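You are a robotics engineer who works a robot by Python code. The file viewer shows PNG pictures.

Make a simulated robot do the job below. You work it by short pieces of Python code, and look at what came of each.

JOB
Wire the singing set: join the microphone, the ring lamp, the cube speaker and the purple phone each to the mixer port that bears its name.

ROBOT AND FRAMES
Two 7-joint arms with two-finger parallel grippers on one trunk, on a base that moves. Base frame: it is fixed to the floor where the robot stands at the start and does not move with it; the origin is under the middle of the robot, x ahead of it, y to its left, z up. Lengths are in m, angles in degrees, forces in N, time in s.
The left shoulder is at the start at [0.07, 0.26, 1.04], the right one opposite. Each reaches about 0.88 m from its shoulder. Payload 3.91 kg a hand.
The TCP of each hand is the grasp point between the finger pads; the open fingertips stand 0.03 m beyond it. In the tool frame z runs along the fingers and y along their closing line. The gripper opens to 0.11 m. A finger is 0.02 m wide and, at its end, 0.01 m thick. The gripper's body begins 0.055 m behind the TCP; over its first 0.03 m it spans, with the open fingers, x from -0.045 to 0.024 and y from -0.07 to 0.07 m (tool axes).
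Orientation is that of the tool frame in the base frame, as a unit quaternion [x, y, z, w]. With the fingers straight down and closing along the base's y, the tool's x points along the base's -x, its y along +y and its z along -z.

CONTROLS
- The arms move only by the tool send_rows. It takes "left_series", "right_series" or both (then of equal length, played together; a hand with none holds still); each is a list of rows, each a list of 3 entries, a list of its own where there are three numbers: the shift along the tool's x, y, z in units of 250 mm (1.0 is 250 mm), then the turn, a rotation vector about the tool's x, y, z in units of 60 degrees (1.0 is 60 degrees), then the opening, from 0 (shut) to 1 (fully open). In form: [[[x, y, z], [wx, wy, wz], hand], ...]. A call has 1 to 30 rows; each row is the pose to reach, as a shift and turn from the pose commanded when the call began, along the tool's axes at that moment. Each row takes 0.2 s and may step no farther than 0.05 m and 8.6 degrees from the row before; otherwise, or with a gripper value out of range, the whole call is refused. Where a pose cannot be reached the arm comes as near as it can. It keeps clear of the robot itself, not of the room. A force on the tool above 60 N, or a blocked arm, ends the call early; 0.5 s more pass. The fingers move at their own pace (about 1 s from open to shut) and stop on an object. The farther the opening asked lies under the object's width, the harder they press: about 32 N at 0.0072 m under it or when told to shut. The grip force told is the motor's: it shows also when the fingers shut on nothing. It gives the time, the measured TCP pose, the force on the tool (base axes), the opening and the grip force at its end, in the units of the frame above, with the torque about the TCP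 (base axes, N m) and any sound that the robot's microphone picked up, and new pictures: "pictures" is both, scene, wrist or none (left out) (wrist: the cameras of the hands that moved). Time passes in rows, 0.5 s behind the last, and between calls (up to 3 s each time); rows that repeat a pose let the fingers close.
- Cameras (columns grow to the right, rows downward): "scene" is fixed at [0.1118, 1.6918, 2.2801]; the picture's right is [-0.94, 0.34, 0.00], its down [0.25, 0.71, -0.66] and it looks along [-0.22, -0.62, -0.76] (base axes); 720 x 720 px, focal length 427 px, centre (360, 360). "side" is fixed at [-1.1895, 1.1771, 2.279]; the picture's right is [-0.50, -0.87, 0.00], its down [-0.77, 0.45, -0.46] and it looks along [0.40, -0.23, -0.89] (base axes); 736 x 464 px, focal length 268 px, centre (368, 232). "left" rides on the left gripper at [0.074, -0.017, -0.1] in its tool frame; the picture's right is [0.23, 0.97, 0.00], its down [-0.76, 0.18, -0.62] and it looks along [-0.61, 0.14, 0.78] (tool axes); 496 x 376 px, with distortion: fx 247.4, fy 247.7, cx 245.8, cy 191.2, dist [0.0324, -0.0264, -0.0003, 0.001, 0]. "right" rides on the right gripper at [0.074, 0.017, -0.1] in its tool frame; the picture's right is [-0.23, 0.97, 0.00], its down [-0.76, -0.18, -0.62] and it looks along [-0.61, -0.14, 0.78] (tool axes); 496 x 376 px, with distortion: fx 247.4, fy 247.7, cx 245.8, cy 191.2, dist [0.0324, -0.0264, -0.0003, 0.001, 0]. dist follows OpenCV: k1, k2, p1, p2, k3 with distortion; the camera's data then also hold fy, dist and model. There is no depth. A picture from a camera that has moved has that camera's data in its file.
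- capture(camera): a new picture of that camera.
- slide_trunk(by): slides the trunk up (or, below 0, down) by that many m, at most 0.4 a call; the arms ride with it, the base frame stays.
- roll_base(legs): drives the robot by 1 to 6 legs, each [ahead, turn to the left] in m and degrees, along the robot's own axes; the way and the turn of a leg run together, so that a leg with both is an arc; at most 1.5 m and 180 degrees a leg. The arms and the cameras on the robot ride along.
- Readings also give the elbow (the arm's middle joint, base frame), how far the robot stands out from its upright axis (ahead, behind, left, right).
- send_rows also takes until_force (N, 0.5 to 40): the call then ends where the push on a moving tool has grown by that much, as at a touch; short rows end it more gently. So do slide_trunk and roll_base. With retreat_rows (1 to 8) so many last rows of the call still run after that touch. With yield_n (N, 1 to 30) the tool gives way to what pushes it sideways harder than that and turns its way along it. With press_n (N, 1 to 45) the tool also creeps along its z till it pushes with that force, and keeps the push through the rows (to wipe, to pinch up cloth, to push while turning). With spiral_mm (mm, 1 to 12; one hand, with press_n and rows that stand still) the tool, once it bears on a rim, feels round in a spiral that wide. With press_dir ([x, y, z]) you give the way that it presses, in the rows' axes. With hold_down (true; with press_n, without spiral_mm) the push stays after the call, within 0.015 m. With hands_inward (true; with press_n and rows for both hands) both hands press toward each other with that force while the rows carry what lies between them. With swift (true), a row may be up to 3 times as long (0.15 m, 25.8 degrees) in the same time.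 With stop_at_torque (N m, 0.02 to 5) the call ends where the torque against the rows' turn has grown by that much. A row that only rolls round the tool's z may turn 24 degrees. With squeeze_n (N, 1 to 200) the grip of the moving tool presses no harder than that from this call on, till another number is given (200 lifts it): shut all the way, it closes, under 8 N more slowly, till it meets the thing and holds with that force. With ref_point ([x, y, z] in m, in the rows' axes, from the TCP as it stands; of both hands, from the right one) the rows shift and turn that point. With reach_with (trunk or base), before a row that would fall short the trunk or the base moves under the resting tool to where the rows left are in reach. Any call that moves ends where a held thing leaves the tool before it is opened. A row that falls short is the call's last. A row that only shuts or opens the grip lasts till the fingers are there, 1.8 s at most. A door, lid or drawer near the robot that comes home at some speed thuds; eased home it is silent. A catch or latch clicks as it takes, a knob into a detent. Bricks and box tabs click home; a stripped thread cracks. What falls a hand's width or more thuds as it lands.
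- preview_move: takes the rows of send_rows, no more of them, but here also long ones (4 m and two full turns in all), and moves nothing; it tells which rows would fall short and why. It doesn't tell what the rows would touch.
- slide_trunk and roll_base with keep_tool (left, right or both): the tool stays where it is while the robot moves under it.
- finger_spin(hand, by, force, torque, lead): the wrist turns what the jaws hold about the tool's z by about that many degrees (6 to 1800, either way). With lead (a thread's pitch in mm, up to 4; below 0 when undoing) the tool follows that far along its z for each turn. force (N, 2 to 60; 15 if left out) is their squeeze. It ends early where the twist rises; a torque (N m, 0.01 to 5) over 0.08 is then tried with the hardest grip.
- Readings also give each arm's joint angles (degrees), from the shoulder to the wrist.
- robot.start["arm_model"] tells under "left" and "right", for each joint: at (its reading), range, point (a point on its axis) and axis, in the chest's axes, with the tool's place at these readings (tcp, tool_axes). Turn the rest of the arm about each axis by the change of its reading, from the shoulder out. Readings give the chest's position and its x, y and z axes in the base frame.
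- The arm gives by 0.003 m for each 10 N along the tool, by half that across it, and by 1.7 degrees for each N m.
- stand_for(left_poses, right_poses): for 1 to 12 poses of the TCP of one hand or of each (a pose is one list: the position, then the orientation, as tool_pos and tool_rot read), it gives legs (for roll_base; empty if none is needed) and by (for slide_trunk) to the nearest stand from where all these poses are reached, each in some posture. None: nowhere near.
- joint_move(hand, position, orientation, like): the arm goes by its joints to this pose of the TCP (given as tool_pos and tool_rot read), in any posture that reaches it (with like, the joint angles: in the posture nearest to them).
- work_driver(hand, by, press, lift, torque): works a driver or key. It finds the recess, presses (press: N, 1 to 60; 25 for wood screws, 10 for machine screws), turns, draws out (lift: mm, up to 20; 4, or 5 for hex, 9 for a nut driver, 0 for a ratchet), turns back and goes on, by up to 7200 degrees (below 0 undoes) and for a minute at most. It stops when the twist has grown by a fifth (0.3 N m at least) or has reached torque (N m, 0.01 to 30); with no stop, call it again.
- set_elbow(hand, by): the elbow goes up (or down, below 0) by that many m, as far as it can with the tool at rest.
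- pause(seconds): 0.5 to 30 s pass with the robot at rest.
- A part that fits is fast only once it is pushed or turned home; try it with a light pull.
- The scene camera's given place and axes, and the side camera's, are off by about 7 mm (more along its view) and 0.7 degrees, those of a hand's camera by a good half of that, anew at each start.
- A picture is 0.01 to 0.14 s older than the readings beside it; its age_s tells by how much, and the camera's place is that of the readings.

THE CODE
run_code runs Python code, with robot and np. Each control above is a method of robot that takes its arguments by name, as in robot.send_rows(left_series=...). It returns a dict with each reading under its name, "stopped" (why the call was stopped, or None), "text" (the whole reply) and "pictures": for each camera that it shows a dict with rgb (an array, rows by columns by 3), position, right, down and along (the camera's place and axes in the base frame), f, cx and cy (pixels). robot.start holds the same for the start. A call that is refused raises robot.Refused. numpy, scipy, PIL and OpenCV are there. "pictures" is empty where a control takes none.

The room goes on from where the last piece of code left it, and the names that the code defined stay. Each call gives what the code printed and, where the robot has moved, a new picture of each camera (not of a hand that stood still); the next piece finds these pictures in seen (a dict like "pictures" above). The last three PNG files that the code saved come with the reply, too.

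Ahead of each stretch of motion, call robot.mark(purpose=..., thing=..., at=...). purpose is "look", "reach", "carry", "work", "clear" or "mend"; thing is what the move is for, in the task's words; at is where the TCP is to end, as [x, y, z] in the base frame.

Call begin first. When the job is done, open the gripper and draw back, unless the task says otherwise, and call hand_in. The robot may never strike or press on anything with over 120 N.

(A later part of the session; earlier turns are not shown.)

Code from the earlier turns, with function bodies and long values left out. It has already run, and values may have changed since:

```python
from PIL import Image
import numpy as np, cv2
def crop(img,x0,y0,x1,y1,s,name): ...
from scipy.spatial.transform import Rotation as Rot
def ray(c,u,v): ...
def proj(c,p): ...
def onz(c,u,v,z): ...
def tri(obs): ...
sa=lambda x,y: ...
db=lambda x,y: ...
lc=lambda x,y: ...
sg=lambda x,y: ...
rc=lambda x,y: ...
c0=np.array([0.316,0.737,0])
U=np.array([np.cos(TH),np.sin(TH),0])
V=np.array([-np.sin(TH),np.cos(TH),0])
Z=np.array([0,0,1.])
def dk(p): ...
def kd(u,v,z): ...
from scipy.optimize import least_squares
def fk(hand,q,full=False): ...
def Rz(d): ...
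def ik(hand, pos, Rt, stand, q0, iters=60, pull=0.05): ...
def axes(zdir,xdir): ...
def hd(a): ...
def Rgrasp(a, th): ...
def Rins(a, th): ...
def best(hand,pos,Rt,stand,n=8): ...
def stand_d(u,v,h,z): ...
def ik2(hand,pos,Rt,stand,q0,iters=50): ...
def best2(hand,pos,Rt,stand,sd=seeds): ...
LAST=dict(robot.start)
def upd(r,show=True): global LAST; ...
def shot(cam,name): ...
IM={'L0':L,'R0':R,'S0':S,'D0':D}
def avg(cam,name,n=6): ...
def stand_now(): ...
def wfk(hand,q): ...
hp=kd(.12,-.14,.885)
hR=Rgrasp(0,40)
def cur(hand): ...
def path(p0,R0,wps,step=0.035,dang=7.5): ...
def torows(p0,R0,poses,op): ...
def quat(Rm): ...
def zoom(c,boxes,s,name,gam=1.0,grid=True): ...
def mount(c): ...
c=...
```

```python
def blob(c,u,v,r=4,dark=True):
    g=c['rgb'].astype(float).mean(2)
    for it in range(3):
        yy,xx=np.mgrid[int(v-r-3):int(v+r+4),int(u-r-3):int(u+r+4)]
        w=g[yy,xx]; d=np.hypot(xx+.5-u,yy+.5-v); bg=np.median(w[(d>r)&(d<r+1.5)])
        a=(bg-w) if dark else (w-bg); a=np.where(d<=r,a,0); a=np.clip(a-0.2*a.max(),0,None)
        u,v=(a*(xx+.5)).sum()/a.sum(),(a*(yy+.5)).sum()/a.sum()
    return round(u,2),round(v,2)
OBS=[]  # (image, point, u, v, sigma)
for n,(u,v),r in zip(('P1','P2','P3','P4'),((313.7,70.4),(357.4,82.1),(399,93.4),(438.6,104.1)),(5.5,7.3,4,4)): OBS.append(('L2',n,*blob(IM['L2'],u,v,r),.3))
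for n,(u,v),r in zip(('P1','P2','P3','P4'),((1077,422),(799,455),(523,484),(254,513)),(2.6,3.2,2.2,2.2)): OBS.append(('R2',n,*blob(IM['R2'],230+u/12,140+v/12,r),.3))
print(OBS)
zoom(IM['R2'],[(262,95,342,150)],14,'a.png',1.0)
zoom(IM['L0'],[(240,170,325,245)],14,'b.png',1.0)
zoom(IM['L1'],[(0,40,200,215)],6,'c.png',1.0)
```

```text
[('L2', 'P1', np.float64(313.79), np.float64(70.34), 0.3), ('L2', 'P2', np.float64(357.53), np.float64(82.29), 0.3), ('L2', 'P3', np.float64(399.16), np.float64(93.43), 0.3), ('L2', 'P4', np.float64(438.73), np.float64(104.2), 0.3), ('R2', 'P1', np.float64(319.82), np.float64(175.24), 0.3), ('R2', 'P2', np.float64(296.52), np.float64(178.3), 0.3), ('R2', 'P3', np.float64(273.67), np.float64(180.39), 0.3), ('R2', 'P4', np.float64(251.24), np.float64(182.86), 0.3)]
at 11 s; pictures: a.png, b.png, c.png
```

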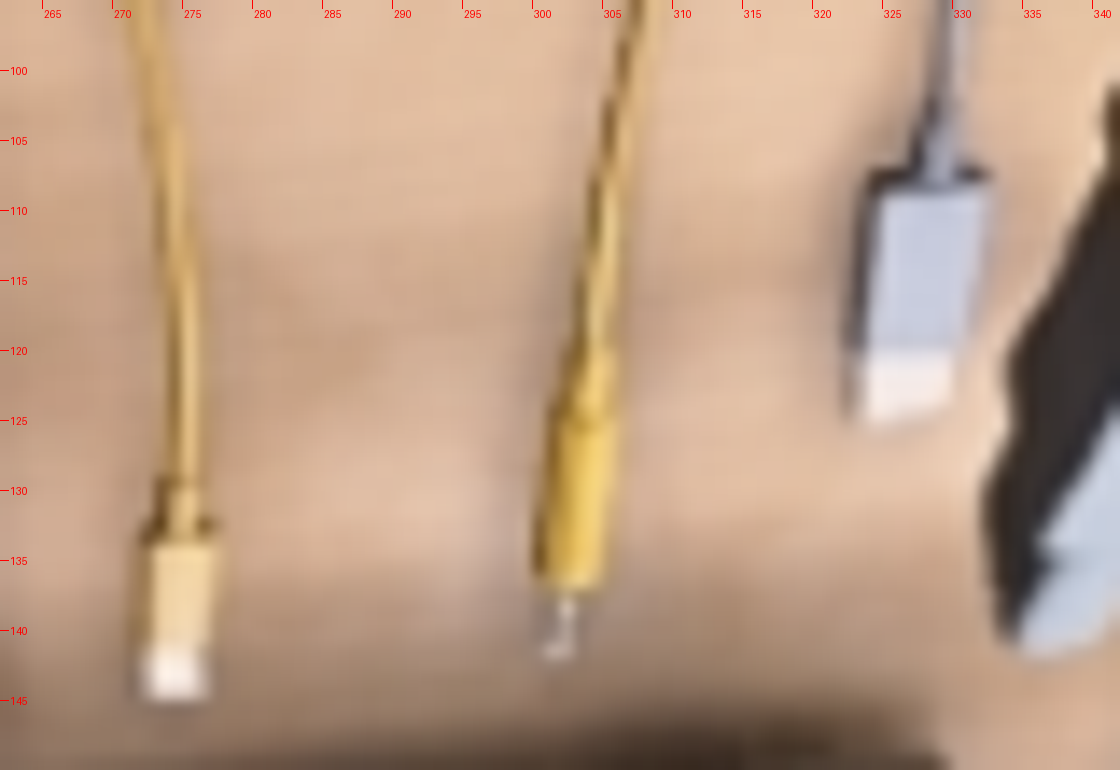

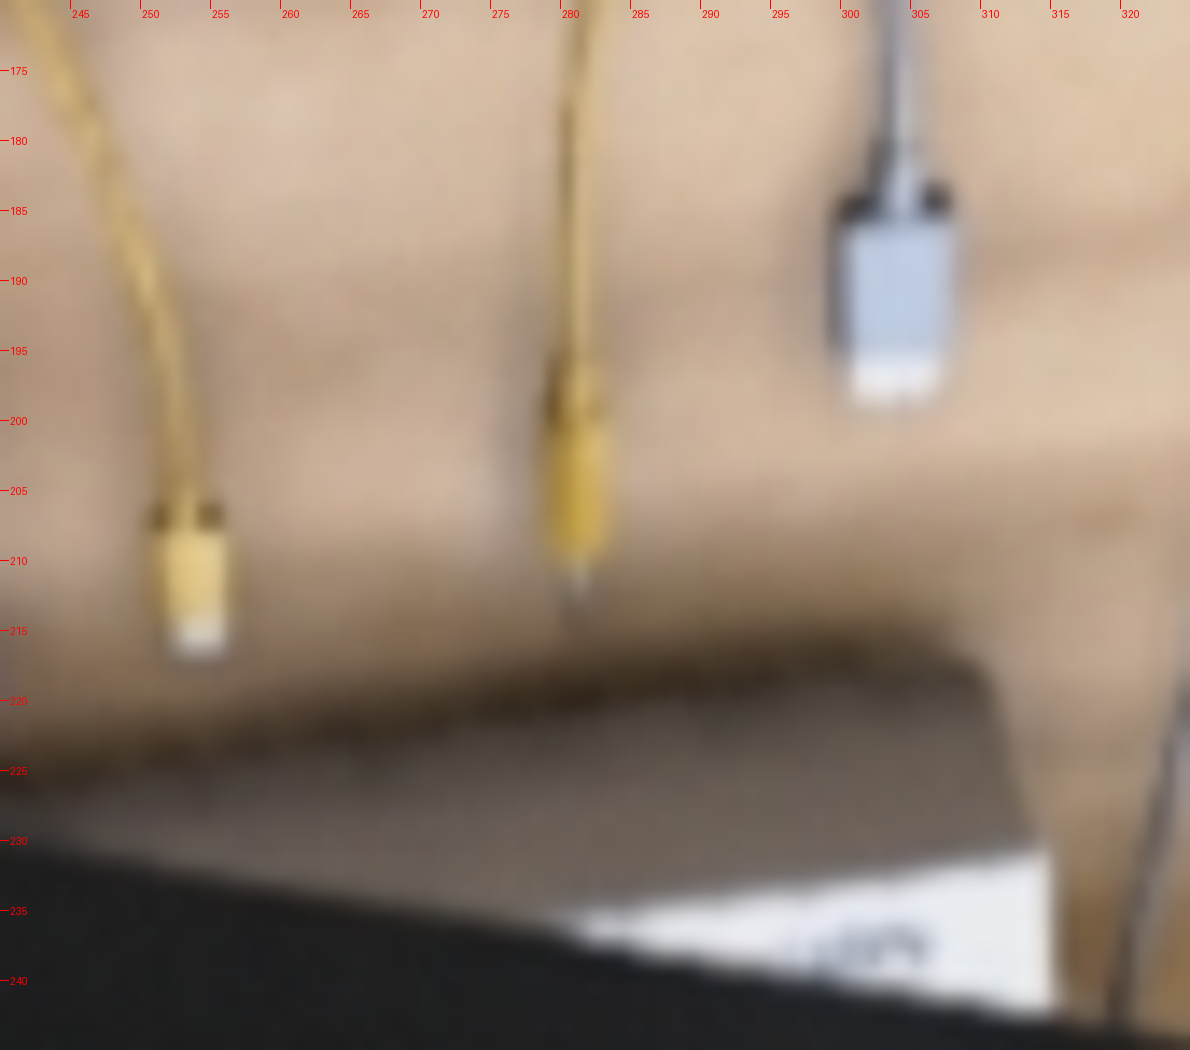

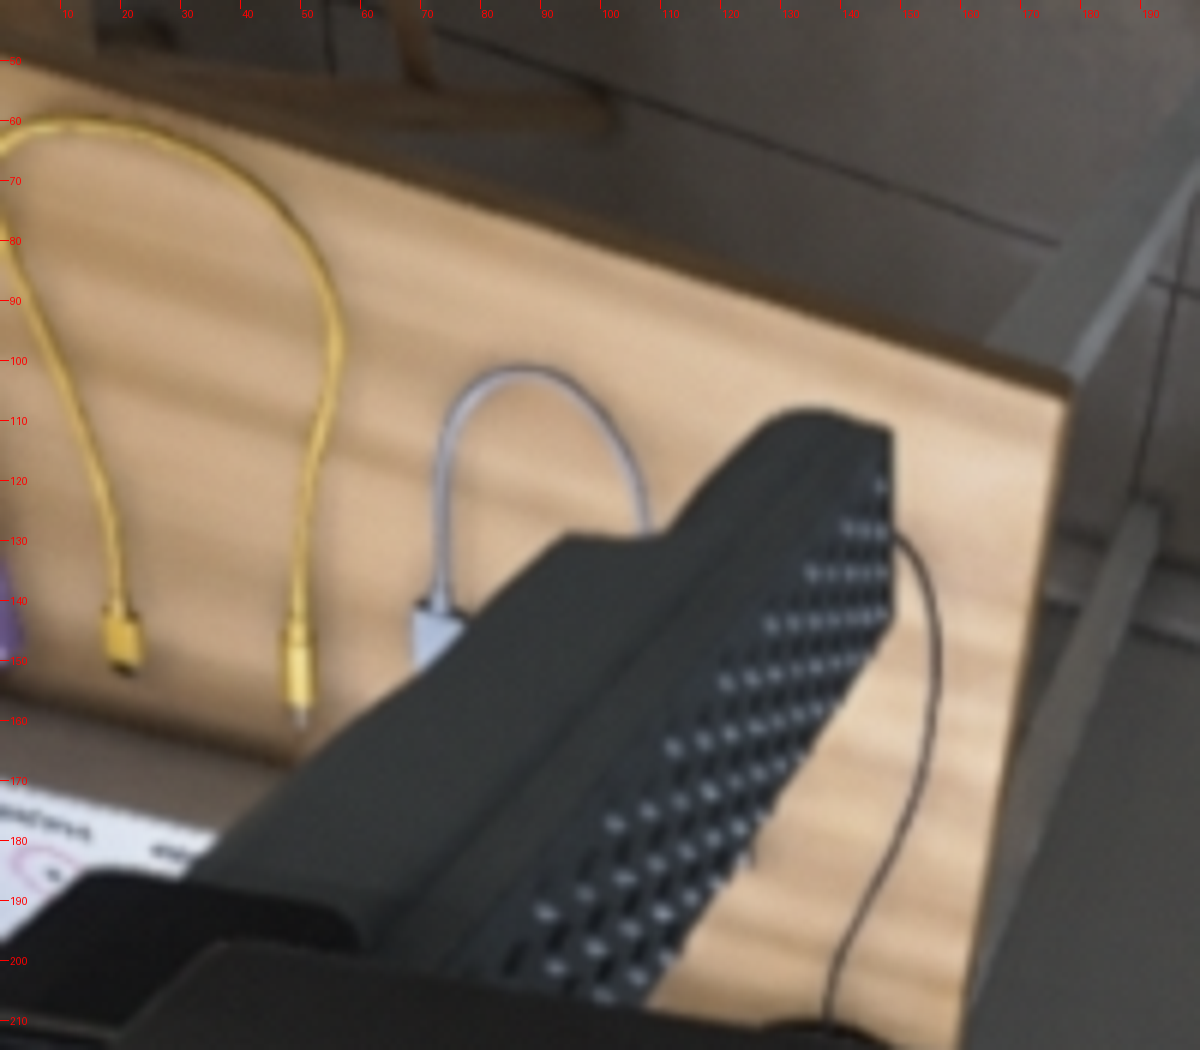

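```python
def add(im,d,s=.5):
    for k,(u,v) in d.items(): OBS.append((im,k,u,v,s))
add('L2',dict(UT=(274.3,165),UB=(268.3,194.3),UF=(272.6,172.6),CT=(363.2,159),JT=(318.5,147.3),MFL=(281.7,97.3),MFR=(459.2,141.3),MBL=(293.8,13.9),MBR=(456.8,63.2)),.6)
add('R2',dict(UT=(326.6,124.9),UB=(328.7,108.8),UF=(326.8,120),CT=(274.4,145),CB=(275.1,133.7),JT=(301.8,142.2),MFL=(334.2,158.2),MFR=(236.8,169.4),MBL=(331,195.2),MBR=(243,204.6)),.5)
add('L0',dict(UT=(304,199),UB=(304.2,185.8),UF=(304,195.3),CT=(254.2,216.8),CB=(253.9,208),JT=(281.2,213.8),MFL=(314.9,230.7)),.5)
add('L1',dict(CT=(20.8,152.7),CB=(20,142.3),JT=(50.2,161.8),P4=(8.8,185.7)),.6)
add('S0',{n:(50+x/5,360+y/5) for n,(x,y) in dict(P1=(452,470),P2=(423,432),P3=(395,394),P4=(367,355),MFL=(516,462),MBL=(393,550),MBR=(280,383),MFR=(397,309)).items()},.5)
# fingertip corners: (hand, sx, sy, opening, u, v)
FOB=[('left',1,-1,.11,149,111),('left',-1,-1,.11,149.3,143),('left',1,1,.11,343,154.3),('left',-1,1,.11,328.5,180.5),
     ('right',1,-1,.11,154.8,159.2),('right',-1,-1,.11,169.3,185.5),('right',1,1,.11,351,117.5),('right',-1,1,.11,350,149)]
def orth(M): u,s,vt=np.linalg.svd(M); return u@vt
MT={'left':(np.array([.074,-.017,-.1]),orth(np.mean([mount(IM[n])[1] for n in('L0','L1','L2')],0))),
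    'right':(np.array([.074,.017,-.1]),orth(np.mean([mount(IM[n])[1] for n in('R0','R1','R2')],0)))}
def camtool(c):
    # tool pose: mean of the reading and that implied by the camera's data
    t,Rm=MT[c['hand']]; Rc=orth(np.c_[c['right'],c['down'],c['along']]); R1=Rc@Rm.T; p1=c['position']-R1@t
    R2=Rot.from_quat(c['tq']).as_matrix()
    return (p1+c['tp'])/2,orth(R1+R2)
def withpose(c,p,Rc):
    d=dict(c); d.update(position=p,right=Rc[:,0],down=Rc[:,1],along=Rc[:,2]); return d
rv=lambda w:Rot.from_rotvec(w).as_matrix()
CAL={'left':np.zeros(6),'right':np.zeros(6)}; DI={}; PT={}; FG=np.zeros(3)
def mnt(h,cal=None):
    d=(cal or CAL)[h]; t,Rm=MT[h]; return t+d[:3],rv(d[3:])@Rm
def cam(n,cal=None,di=None):
    c=IM[n]; e=(DI if di is None else di).get(n,np.zeros(6))
    if 'hand' in c:
        if 'tool' not in c: c['tool']=camtool(c)
        p,Rt=c['tool']; p=p+e[:3]; Rt=rv(e[3:])@Rt; t,Rm=mnt(c['hand'],cal)
        return withpose(c,p+Rt@t,Rt@Rm)
    return withpose(c,c['position']+e[:3],rv(e[3:])@orth(np.c_[c['right'],c['down'],c['along']]))
def tcam(h,cal=None):
    t,Rm=mnt(h,cal); return withpose(IM['L0'],t,Rm)
EXTRA=[]; PSIG={'L0':.002,'R0':.002}
def BA(verbose=True):
    global FG
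    ims=sorted({o[0] for o in OBS}); pts=sorted({o[1] for o in OBS})
    for k in pts:
        if k not in PT: PT[k]=tri([(cam(o[0]),o[2],o[3]) for o in OBS if o[1]==k])[0]
    x0=np.r_[CAL['left'],CAL['right'],FG,np.concatenate([DI.get(n,np.zeros(6)) for n in ims]),np.concatenate([PT[k] for k in pts])]
    def un(x):
        return {'left':x[:6],'right':x[6:12]},x[12:15],{n:x[15+6*i:21+6*i] for i,n in enumerate(ims)},{k:x[15+6*len(ims)+3*i:18+6*len(ims)+3*i] for i,k in enumerate(pts)}
    def res(x):
        cal,fg,di,pt=un(x); cs={n:cam(n,cal,di) for n in ims}; r=[]
        for n,k,u,v,s in OBS: r+=list((proj(cs[n],pt[k])-[u,v])/s)
        tc={h:tcam(h,cal) for h in cal}
        for h,sx,sy,op,u,v in FOB: r+=list((proj(tc[h],[sx*(.01+fg[0]),sy*(op/2+fg[1]),.03+fg[2]])-[u,v])/.7)
        for h in cal: r+=list(cal[h][:3]/.003)+list(cal[h][3:]/np.radians(.35))
        r+=list(fg/[.001,.002,.002])
        for n in ims:
            if 'hand' in IM[n]: r+=list(di[n][:3]/PSIG.get(n,.0005))+list(di[n][3:]/np.radians(.1))
            else: r+=list(di[n][:3]/.007)+list(di[n][3:]/np.radians(.6))
        for a in('P2','P3','P4'): r.append((pt[a][2]-pt['P1'][2])/.0002)
        for f in EXTRA: r+=list(np.atleast_1d(f(pt)))
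        return np.array(r)
    s=least_squares(res,x0,x_scale=.001,loss='soft_l1',f_scale=2,max_nfev=25)
    cal,FG,di,pt=un(s.x); CAL.update(cal); DI.update(di); PT.update(pt)
    cov=np.linalg.inv(s.jac.T@s.jac); sd=np.sqrt(np.diag(cov)); _,_,_,psd=un(sd)
    r=res(s.x)
    if verbose:
        print('rms',np.sqrt((r**2).mean()),'FG mm',FG*1e3)
        for h in CAL: print(h,CAL[h][:3]*1e3,np.degrees(CAL[h][3:]))
        for k in pts: print(k,dk(PT[k]),np.round(psd[k]*1e3,1))
        print('big',[(o[0],o[1],np.round(r[2*i:2*i+2]*o[4],1).tolist()) for i,o in enumerate(OBS) if np.abs(r[2*i:2*i+2]).max()>1.8])
        print('fingers',np.round(r[2*len(OBS):2*len(OBS)+2*len(FOB)]*.7,1))
BA()
```

```text
rms 3.297277344346199 FG mm [-0.0156  2.2183  0.7996]
left [-2.7278 -0.0374 -1.2207] [ 0.2436 -0.2146 -0.2808]
right [ 0.0309 -3.3925  1.2536] [-0.1761  0.0042  0.0084]
CB [ 0.1785 -0.285   0.7587] [2.1 1.  3.2]
CT [ 0.2049 -0.2883  0.7565] [1.9 0.9 2.9]
JT [ 0.2058 -0.2319  0.7586] [1.9 0.8 3. ]
MBL [ 0.3287 -0.1727  0.7936] [2.3 1.1 2.8]
MBR [ 0.3283 -0.3712  0.7949] [2.6 1.2 2.8]
MFL [ 0.2306 -0.1732  0.7939] [1.9 0.9 3. ]
MFR [ 0.2303 -0.3706  0.7956] [2.1 1.2 2.7]
P1 [ 0.2672 -0.2009  0.7962] [1.7 0.8 2.5]
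P2 [ 0.2674 -0.2489  0.7962] [1.8 0.8 2.5]
P3 [ 0.2673 -0.2969  0.7962] [1.9 0.8 2.5]
P4 [ 0.2676 -0.3447  0.7962] [2.  0.9 2.5]
UB [ 0.1422 -0.1823  0.7586] [1.5 0.8 3. ]
UF [ 0.1661 -0.1838  0.7573] [1.6 0.8 3.1]
UT [ 0.1746 -0.1841  0.7586] [1.7 0.8 3.2]
big [('L1', 'P4', [-23.9, -5.3])]
fingers [-0.  -0.1 -0.   0.3 -0.1  0.1 -0.  -0.2  0.3  0.3 -0.4 -0.3 -0.  -0.3
 -0.1  0.3]
at 11 s; pictures: none, as the robot has not moved
```

```python
OBS=[(o[0],'P3',*o[2:]) if (o[0],o[1])==('L1','P4') else o for o in OBS]
BA()
ZT=0.751
c=cam('L2')
mt,mf,mb=[onz(c,*p,ZT+.006) for p in((186.2,104.5),(181.8,131),(178.4,155.2))]
print(dk(mt),dk(mf),dk(mb),'w',np.linalg.norm(onz(c,175,142,ZT+.006)-onz(c,186.3,143.8,ZT+.006)))
def dang(d): return np.degrees(np.arctan2(d@V,d@U))
am=dang(mt-mb);print('ang',am)
from scipy.interpolate import CubicSpline, PchipInterpolator
from scipy.spatial.transform import RotationSpline
def smooth(p0,R0,wps,vmax=0.036,wmax=7.0,nmin=2):
    Ps=[p0]+[w[0] for w in wps]; Rs=[R0]+[w[1] for w in wps]
    d=[max(np.linalg.norm(Ps[i+1]-Ps[i])/vmax,np.degrees(Rot.from_matrix(Rs[i+1]@Rs[i].T).magnitude())/wmax,0.3) for i in range(len(wps))]
    s=np.r_[0,np.cumsum(d)]; fp=PchipInterpolator(s,np.array([dk_(p) for p in Ps])); fr=RotationSpline(s,Rot.from_matrix(np.array(Rs)))
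    n=max(nmin,int(np.ceil(s[-1]))+1)
    while True:
        w=np.ones(n); 
        if n>=4: w[0]=.55; w[-1]=.4; w[-2]=.8
        t=np.cumsum(w)/w.sum()*s[-1]; t[-1]=s[-1]
        out=[(kd(*fp(x)),fr(x).as_matrix()) for x in t]; al=[(p0,R0)]+out
        if all(np.linalg.norm(al[i+1][0]-al[i][0])<.047 and np.degrees(Rot.from_matrix(al[i+1][1]@al[i][1].T).magnitude())<8.3 for i in range(n)): return out
        n+=1
def dk_(p): p=np.array(p)-c0; return np.array([p@U,p@V,p[2]])
def now(hand):
    c,_=shot(hand,'_tmp'+hand); return camtool(c)
OPC={'left':1.,'right':1.}
def plan(hand,wps,op=None,opfrac=1.0,hold=0,**k):
    p0,R0=now(hand); ps=smooth(p0,R0,wps,**k); n=len(ps); o0=OPC[hand]; o1=o0 if op is None else op
    ops=[o0+(o1-o0)*min(1,(i+1)/(n*opfrac)) for i in range(n)]
    return torows(p0,R0,ps+[ps[-1]]*hold,ops+[ops[-1]]*hold)
def pv(hand,rows): 
    t=robot.preview_move(**{hand+'_series':rows})['text']; print(len(rows),'rows:',t); return 'fall short' not in t or 'no row' in t.lower()
def send(hand,rows,**kw):
    r=upd(robot.send_rows(**{hand+'_series':rows},**kw),False); OPC[hand]=rows[-1][2]
    print('t',r['clock'],'stopped',r['stopped'],'| desk',dk(r[hand+'_tool_pos']),'F',r[hand+'_wrist_force'],'T',r[hand+'_torque'],'op',r[hand+'_opening'],'gf',r[hand+'_grasp_force'],'q',r[hand+'_joint angles'])
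    known=('clock','left_','right_','trunk','robot x','stands','chest')
    for l in r['text'].split('\n'):
        if not l.startswith(known): print('   >',l)
    return r
CORNER=np.array([-.01,0,.03])
def grasp_pose(front,a,th,back,zc):
    Rg=Rgrasp(a,th); p=front-hd(a)*back; p[2]=zc; return p-Rg@CORNER,Rg
gp,gR=grasp_pose(mf,am,40,.0165,ZT+.025)
rows=plan('left',[(gp,gR)],op=.03/.11,vmax=.025); pv('left',rows)
```

```text
rms 0.38528461516159546 FG mm [-0.0476  2.0693  0.3361]
left [-3.0893 -0.3179 -1.3161] [ 0.1719 -0.1706 -0.3696]
right [-0.2426 -3.3845  1.0517] [-0.1657  0.0469  0.0217]
CB [ 0.1798 -0.285   0.7568] [2.1 1.  3.1]
CT [ 0.2051 -0.2882  0.7562] [1.9 0.9 2.9]
JT [ 0.2062 -0.2319  0.7579] [1.8 0.8 2.9]
MBL [ 0.3284 -0.1729  0.7937] [2.3 1.1 2.8]
MBR [ 0.3278 -0.3713  0.7953] [2.6 1.2 2.7]
MFL [ 0.2304 -0.1733  0.794 ] [1.9 0.9 3. ]
MFR [ 0.23   -0.3707  0.7959] [2.1 1.2 2.7]
P1 [ 0.267  -0.2011  0.7964] [1.7 0.8 2.4]
P2 [ 0.2671 -0.2491  0.7964] [1.8 0.8 2.4]
P3 [ 0.2671 -0.2971  0.7964] [1.9 0.8 2.4]
P4 [ 0.2672 -0.3452  0.7964] [2.  0.9 2.4]
UB [ 0.142  -0.1824  0.7586] [1.4 0.8 3. ]
UF [ 0.1659 -0.1839  0.7573] [1.6 0.8 3.1]
UT [ 0.1744 -0.1843  0.7586] [1.6 0.8 3.1]
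big []
fingers [ 0.  -0.2 -0.   0.3 -0.   0.2  0.  -0.1  0.3  0.3 -0.4 -0.3 -0.  -0.3
 -0.1  0.3]
[ 0.22   -0.0813  0.757 ] [ 0.19   -0.0829  0.757 ] [ 0.1639 -0.085   0.757 ] w 0.011258052952653667
ang 3.743560145889604
6 rows: every row is in reach
at 11 s; pictures: scene, side
```

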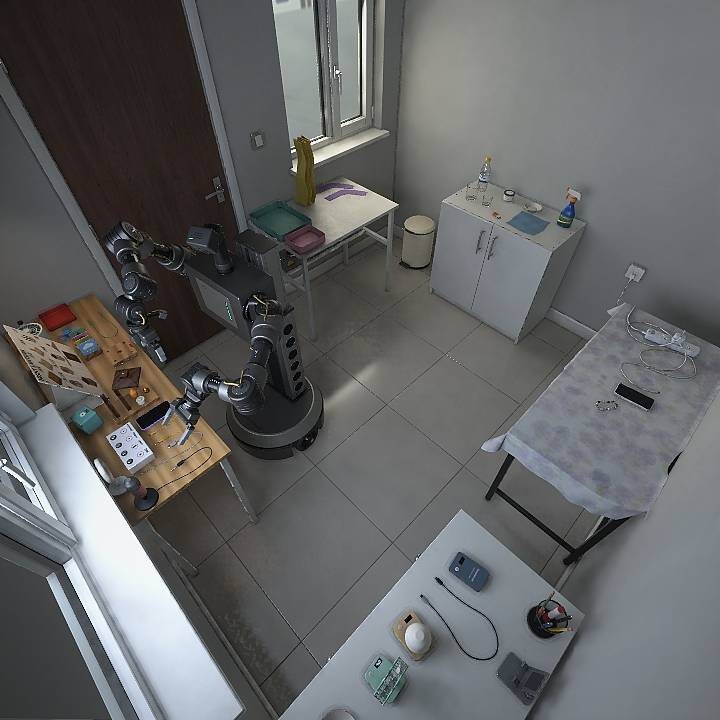

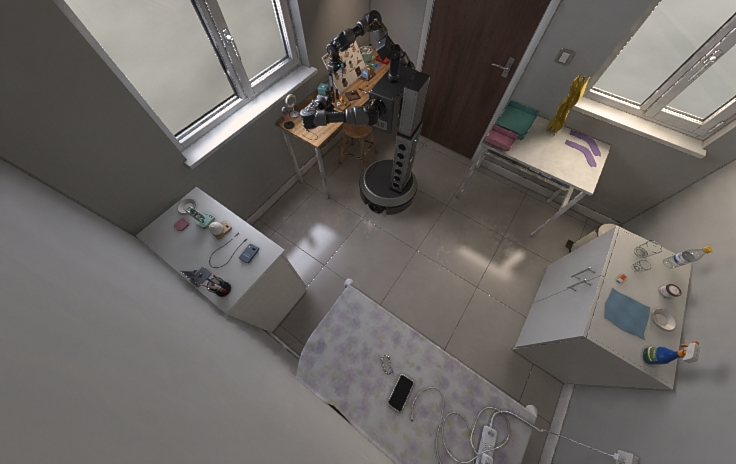

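```python
def pv(hand,rows): 
    t=robot.preview_move(**{hand+'_series':rows})['text']; print(len(rows),'rows:',t); return 'every row is in reach' in t
robot.mark(purpose='reach',thing="the microphone's plug",at=(gp-Z*.024).tolist())
r=send('left',rows)
c=avg('left','L3',8); Image.fromarray(c['rgb'][:260]).resize((1488,780),Image.LANCZOS).save('a.png')
zoom(c,[(190,80,300,200)],9,'b.png',0.8)
tc=tcam('left');op=LAST['left_opening']
print([np.round(proj(tc,[sx*(.01+FG[0]),sy*(op/2+FG[1]),.03+FG[2]]),1).tolist() for sy in(-1,1) for sx in(1,-1)])
print({k:np.round(proj(cam('L3'),PT[k]),1).tolist() for k in PT}); print([np.round(proj(cam('L3'),p),1) for p in(mt,mf,mb)])
```

```text
t 13.3 stopped None | desk [ 0.157  -0.087   0.8041] F [0.3, -0.3, -0.2] T [-0.03, 0.0, 0.01] op 0.0305 gf 0.1 q [78.4, 48.3, -102.4, 112.0, -33.1, -53.9, -54.4]
   > left joints allow a turn about the tool's z of: [140.0, -360.0]
[[221.7, 127.4], [216.1, 157.2], [280.2, 140.6], [270.2, 168.4]]
{'CB': [480.6, 227.6], 'CT': [483.3, 198.4], 'JT': [426.3, 179.9], 'MBL': [407.6, -8.8], 'MBR': [588.4, 82.5], 'MFL': [398.2, 109.4], 'MFR': [603.8, 184.9], 'P1': [441.3, 71.6], 'P2': [498.3, 92.8], 'P3': [547.1, 113.3], 'P4': [585.2, 132.7], 'UB': [361.1, 247.8], 'UF': [365.3, 215.7], 'UT': [368.2, 204.4]}
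[array([247. , 112.1]), array([240.4, 150.2]), array([235.2, 185.7])]
at 13 s; pictures: scene, left, side, a.png, b.png
```

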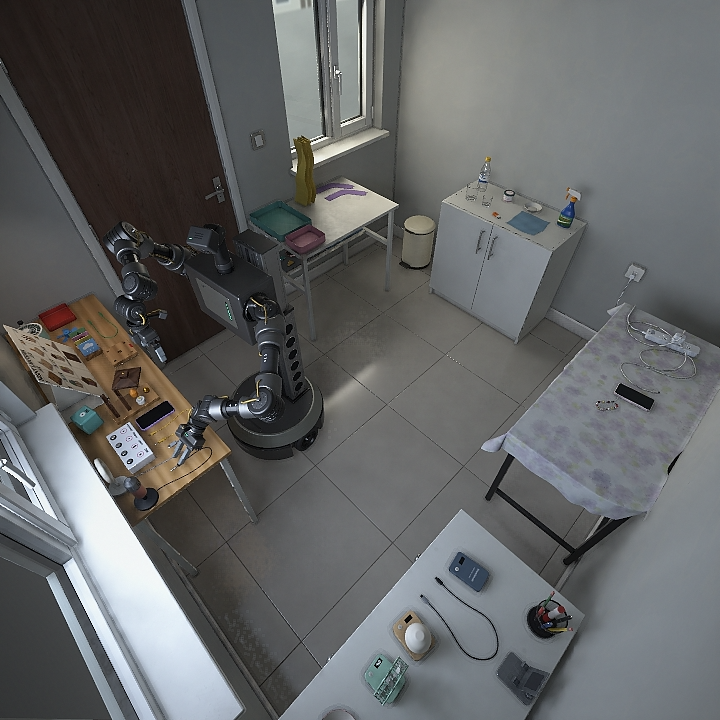

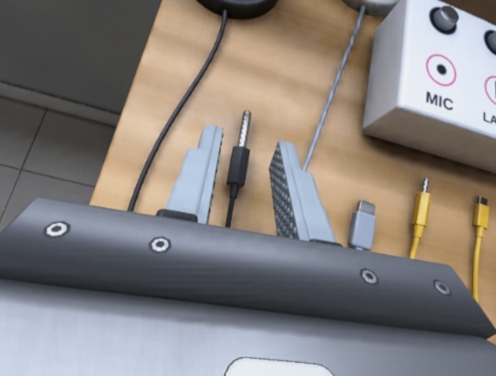

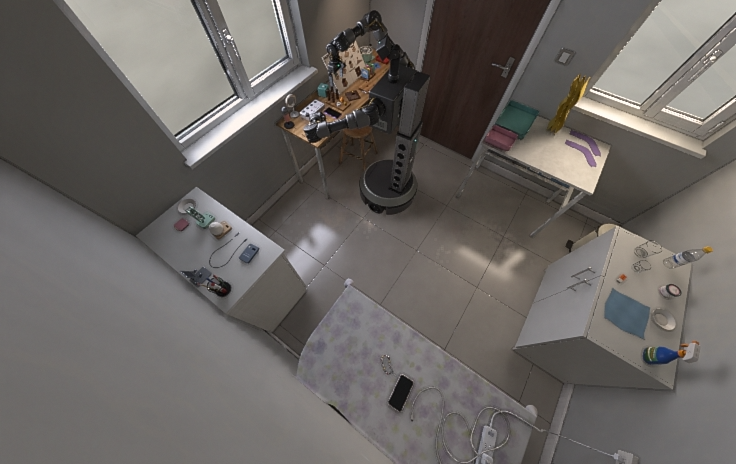

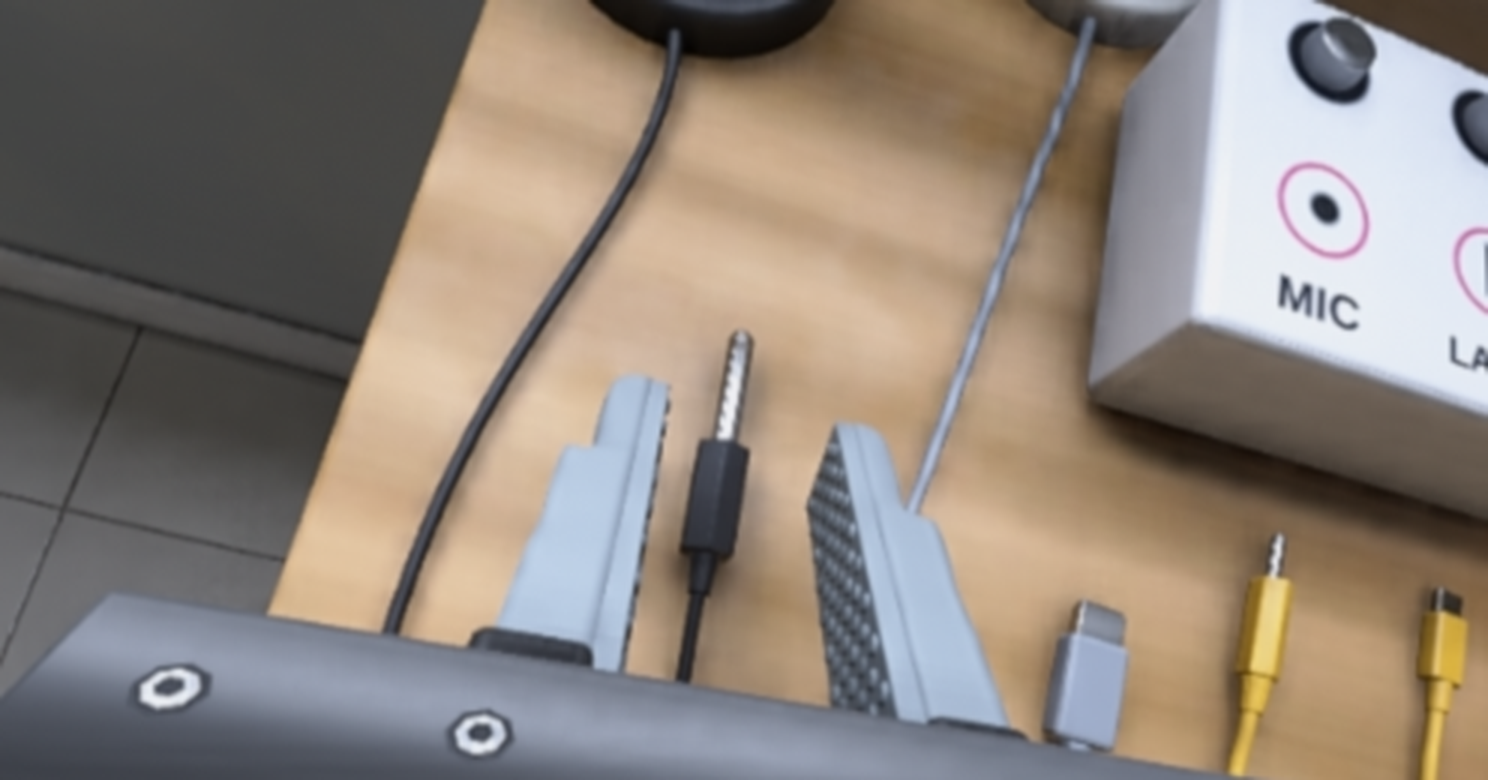

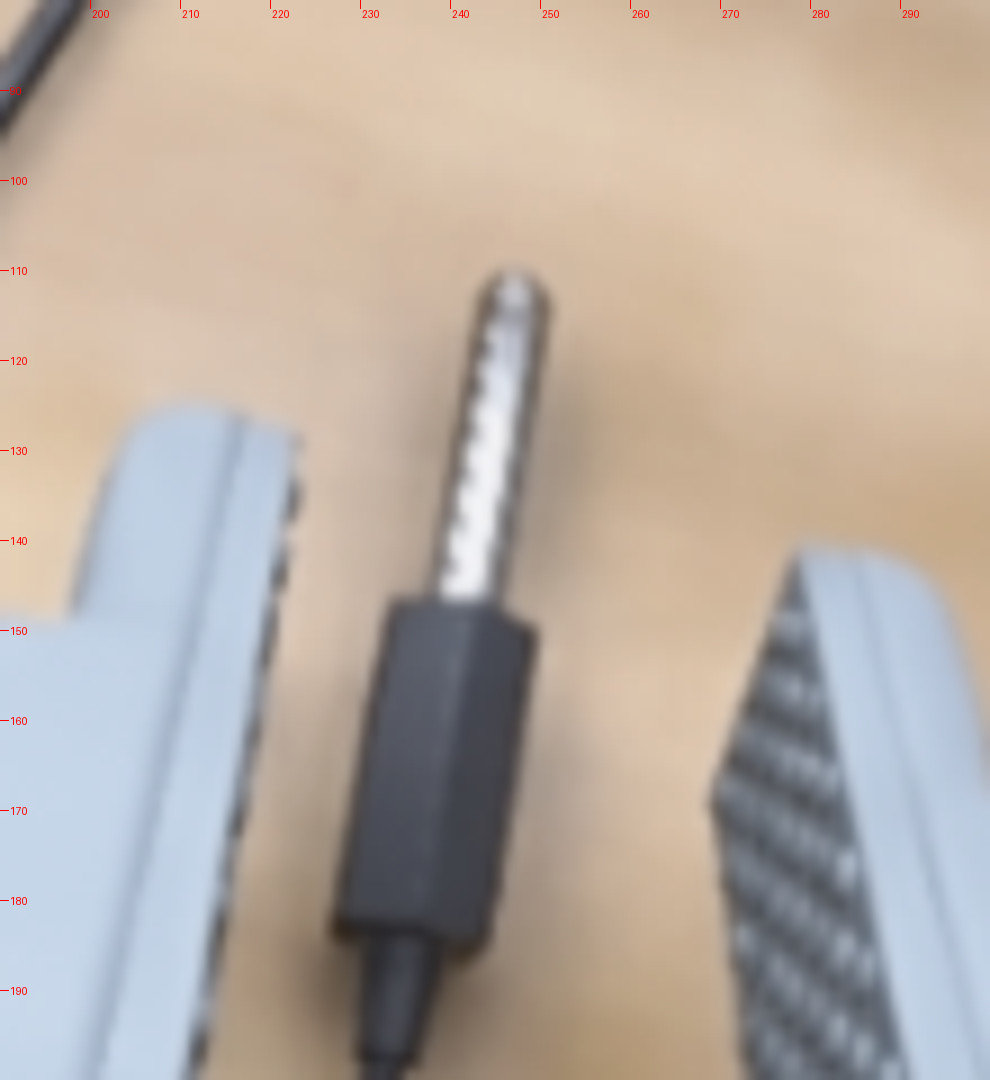

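```python
zoom(IM['L3'],[(340,170,496,255)],9,'a.png',0.9)
OBS.append(('L3','P1',*blob(IM['L3'],441.5,69.5,6.5),.3))
add('L3',dict(MT=(247.5,109.8),MF=(241.0,148.6),MFL=(398,106.8)),.6); add('L2',dict(MT=(186.2,104.5),MF=(181.8,131)),.6)
FOB+=[('left',1,-1,.0305,223.2,127.6),('left',1,1,.0305,278.6,140.2),('left',-1,1,.0305,268.6,168.5)]
print(OBS[-6:])
```

```text
[('L3', 'P1', np.float64(441.71), np.float64(69.57), 0.3), ('L3', 'MT', 247.5, 109.8, 0.6), ('L3', 'MF', 241.0, 148.6, 0.6), ('L3', 'MFL', 398, 106.8, 0.6), ('L2', 'MT', 186.2, 104.5, 0.6), ('L2', 'MF', 181.8, 131, 0.6)]
at 13 s; pictures: a.png
```

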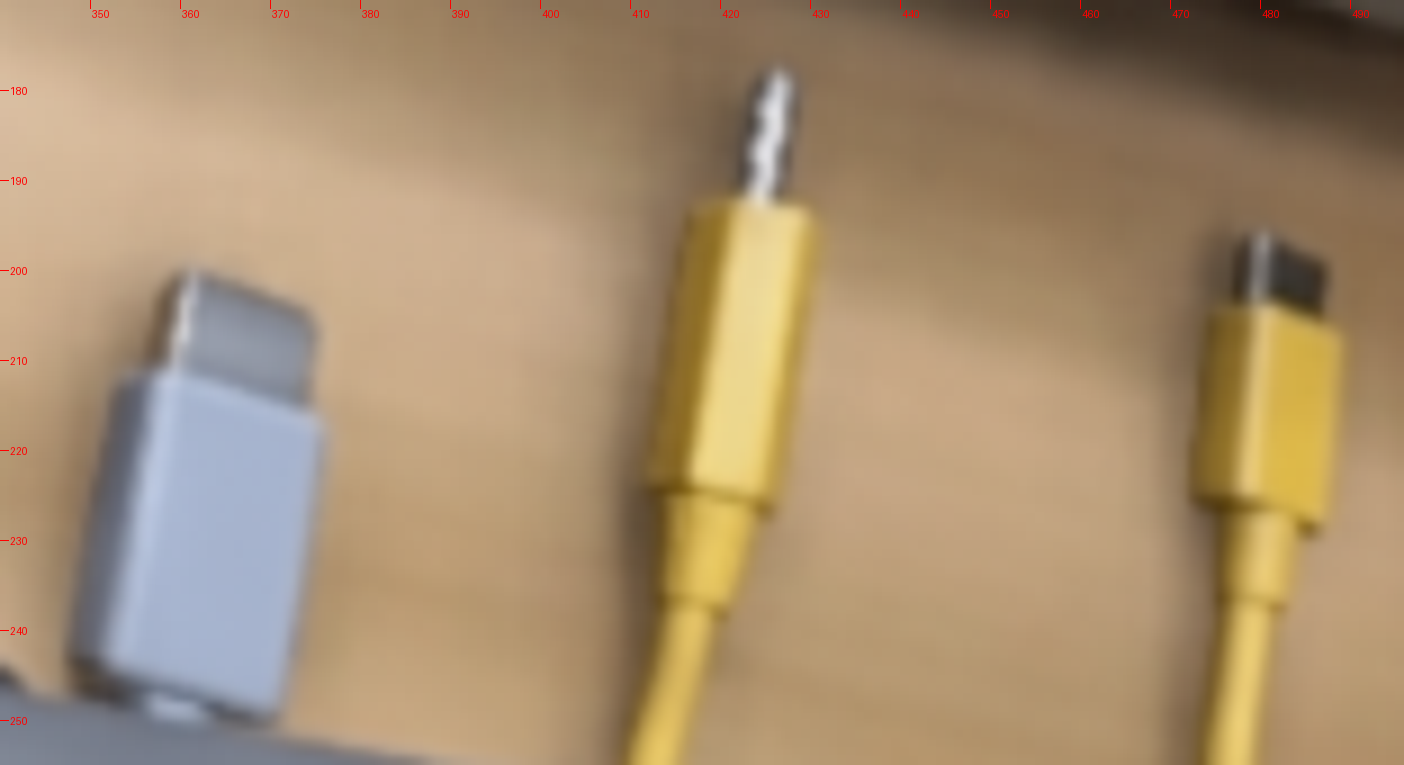

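```python
add('L3',dict(UT=(368.0,202.0),UF=(367.0,214.0),UB=(361.3,246.3),JT=(426.3,177.2),CT=(483.8,197.0),CB=(482.6,226.6)),.6)
BA()
c=cam('L3')
mf=PT['MF'].copy(); mt=PT['MT']; mb=onz(c,235.6,184,mf[2]); am=dang(mt-mb); print(dk(mt),dk(mf),dk(mb),am)
```

```text
rms 0.40477423832804654 FG mm [-0.2087  0.9315 -0.9037]
left [-4.6945  0.2676 -0.1931] [ 0.2411 -0.0481 -0.3406]
right [-1.8081 -3.6085  2.2558] [-0.1547  0.1098  0.0367]
CB [ 0.1803 -0.2853  0.756 ] [1.4 0.9 1.8]
CT [ 0.2061 -0.2885  0.7544] [1.5 0.8 1.9]
JT [ 0.208  -0.2323  0.7555] [1.4 0.7 1.9]
MBL [ 0.3297 -0.1732  0.7921] [2.  1.  2.2]
MBR [ 0.329  -0.3717  0.7937] [2.3 1.1 2.1]
MF [ 0.1903 -0.0833  0.7569] [1.7 1.  3.9]
MFL [ 0.2319 -0.1735  0.7918] [1.5 0.6 1.8]
MFR [ 0.2311 -0.3711  0.7941] [1.9 1.1 2. ]
MT [ 0.2206 -0.0816  0.7564] [2.2 1.2 4.1]
P1 [ 0.268  -0.2014  0.7947] [1.4 0.6 1.7]
P2 [ 0.2682 -0.2495  0.7947] [1.5 0.7 1.7]
P3 [ 0.2682 -0.2974  0.7947] [1.6 0.8 1.7]
P4 [ 0.2683 -0.3455  0.7947] [1.6 0.9 1.7]
UB [ 0.1429 -0.1826  0.7568] [1.1 0.7 1.9]
UF [ 0.1667 -0.1842  0.7566] [1.2 0.7 2. ]
UT [ 0.1759 -0.1845  0.7562] [1.2 0.7 2. ]
big []
fingers [ 0.  -0.2 -0.   0.3 -0.1  0.1 -0.1 -0.1  0.4  0.3 -0.3 -0.2 -0.1 -0.4
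 -0.2  0.4 -0.1  0.1  0.2  0.   0.2 -0.3]
[ 0.2206 -0.0816  0.7564] [ 0.1903 -0.0833  0.7569] [ 0.1644 -0.0852  0.7569] 3.733701023061649
at 13 s; pictures: none, as the robot has not moved
```

```python
gp,gR=grasp_pose(mf,am,40,.0165,0.745)
p0,R0=now('left')
g1=gp+Z*.012
ps=smooth(p0,R0,[(g1,gR)],vmax=.008)+path(g1,gR,[(gp,gR)],step=.002)
robot.mark(purpose='reach',thing="the microphone's plug",at=(gp+Z*.004).tolist())
r=send('left',torows(p0,R0,ps,OPC['left']),until_force=2.5)
p,Rt=now('left'); print('corner',dk(p+Rt@CORNER))
c=avg('left','L4',6); zoom(c,[(190,70,310,200)],8,'b.png',0.8)
```

```text
t 15.9 stopped stopped in row 10 (left hand): the force on the tool changed by as much as was asked; the commanded pose now lies on the row's line, as far along as the tool got | desk [ 0.1568 -0.0858  0.7766] F [-0.9, -0.3, 1.1] T [0.04, -0.01, 0.01] op 0.0305 gf 0.0 q [75.2, 47.9, -104.0, 109.8, -25.2, -54.6, -60.1]
   > left joints allow a turn about the tool's z of: [130.0, -360.0]
   > stopped in row 10 (left hand): the force on the tool changed by as much as was asked; the commanded pose now lies on the row's line, as far along as the tool got
corner [ 0.1732 -0.0849  0.7498]
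at 16 s; pictures: scene, left, side, b.png
```

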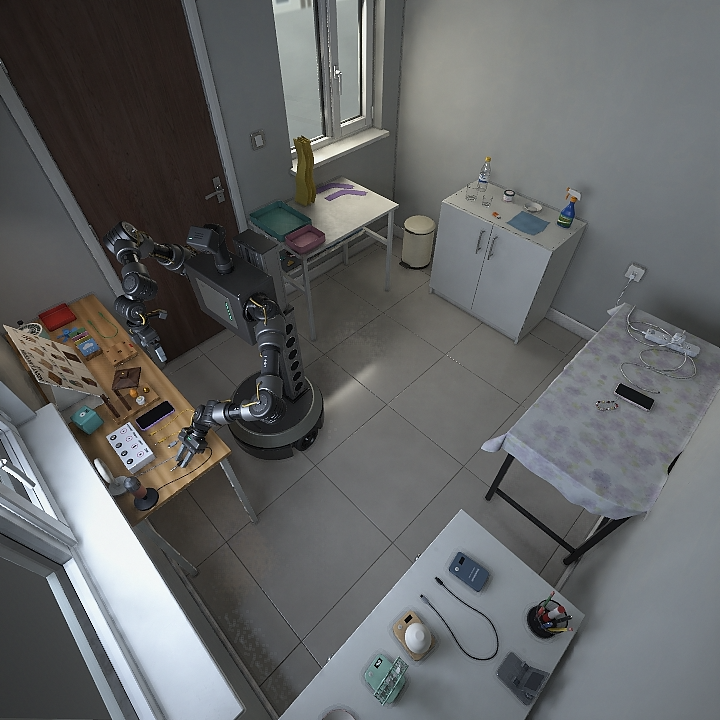

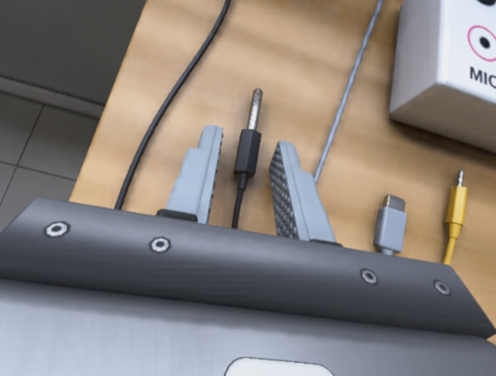

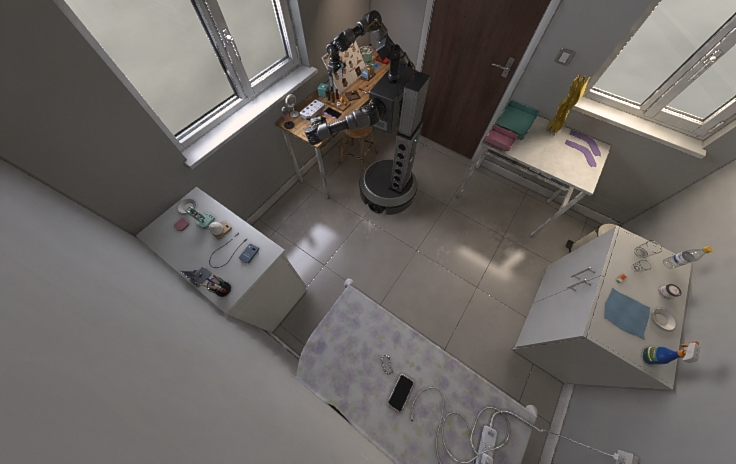

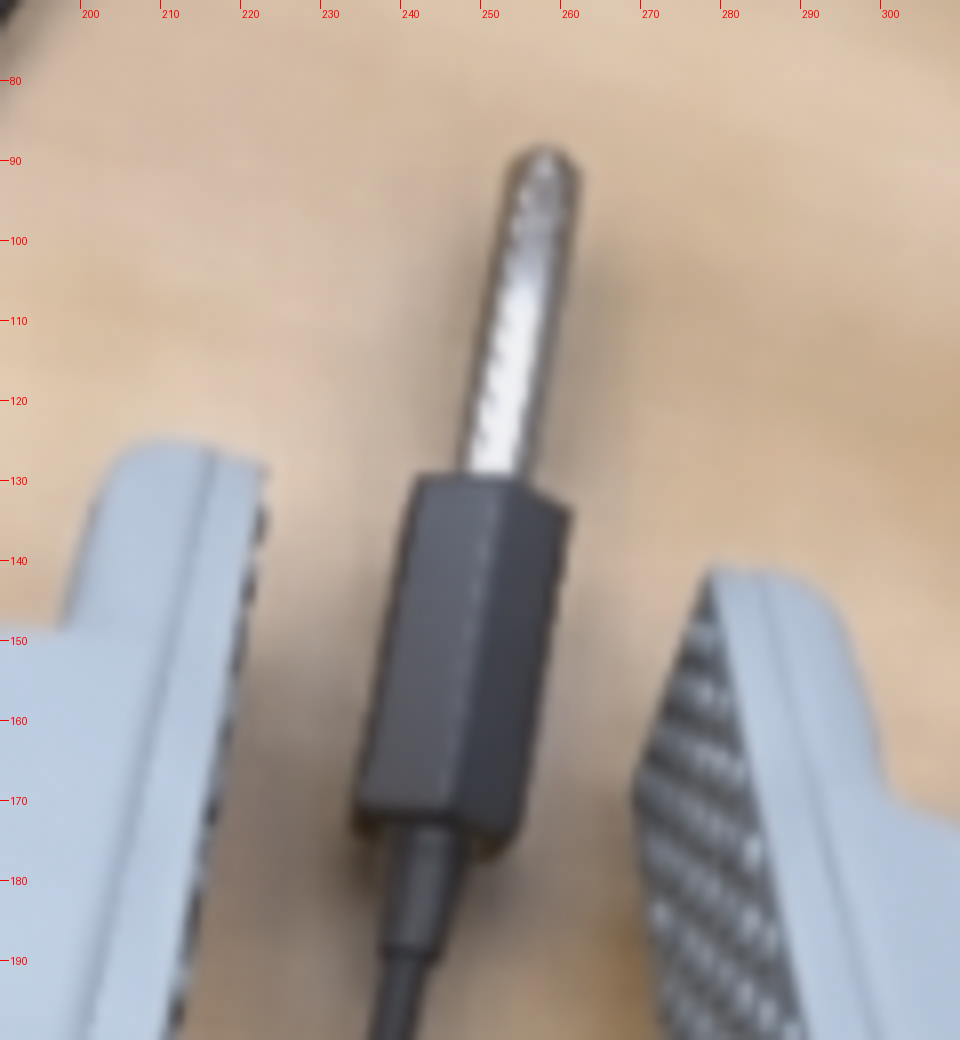

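```python
ZT=0.7498
OBS.append(('L4','P1',*blob(IM['L4'],485,43,7.5),.3)); add('L4',dict(MT=(258.4,87.8),MF=(251.0,131.5)),.6)
p0,R0=now('left')
rows=torows(p0,R0,[(p0+Z*.0007,R0)]*4,[.17,.08,0,0])
r=send('left',rows)
c=avg('left','L5',6); zoom(c,[(190,70,310,200)],8,'b.png',0.8)
```

```text
t 17.5 stopped None | desk [ 0.1583 -0.0858  0.7773] F [-0.2, -0.5, -0.6] T [-0.01, 0.01, -0.01] op 0.0124 gf 28.1 q [75.2, 47.9, -103.9, 109.7, -25.5, -54.6, -59.9]
   > left joints allow a turn about the tool's z of: [130.0, -360.0]
at 18 s; pictures: scene, left, side, b.png
```

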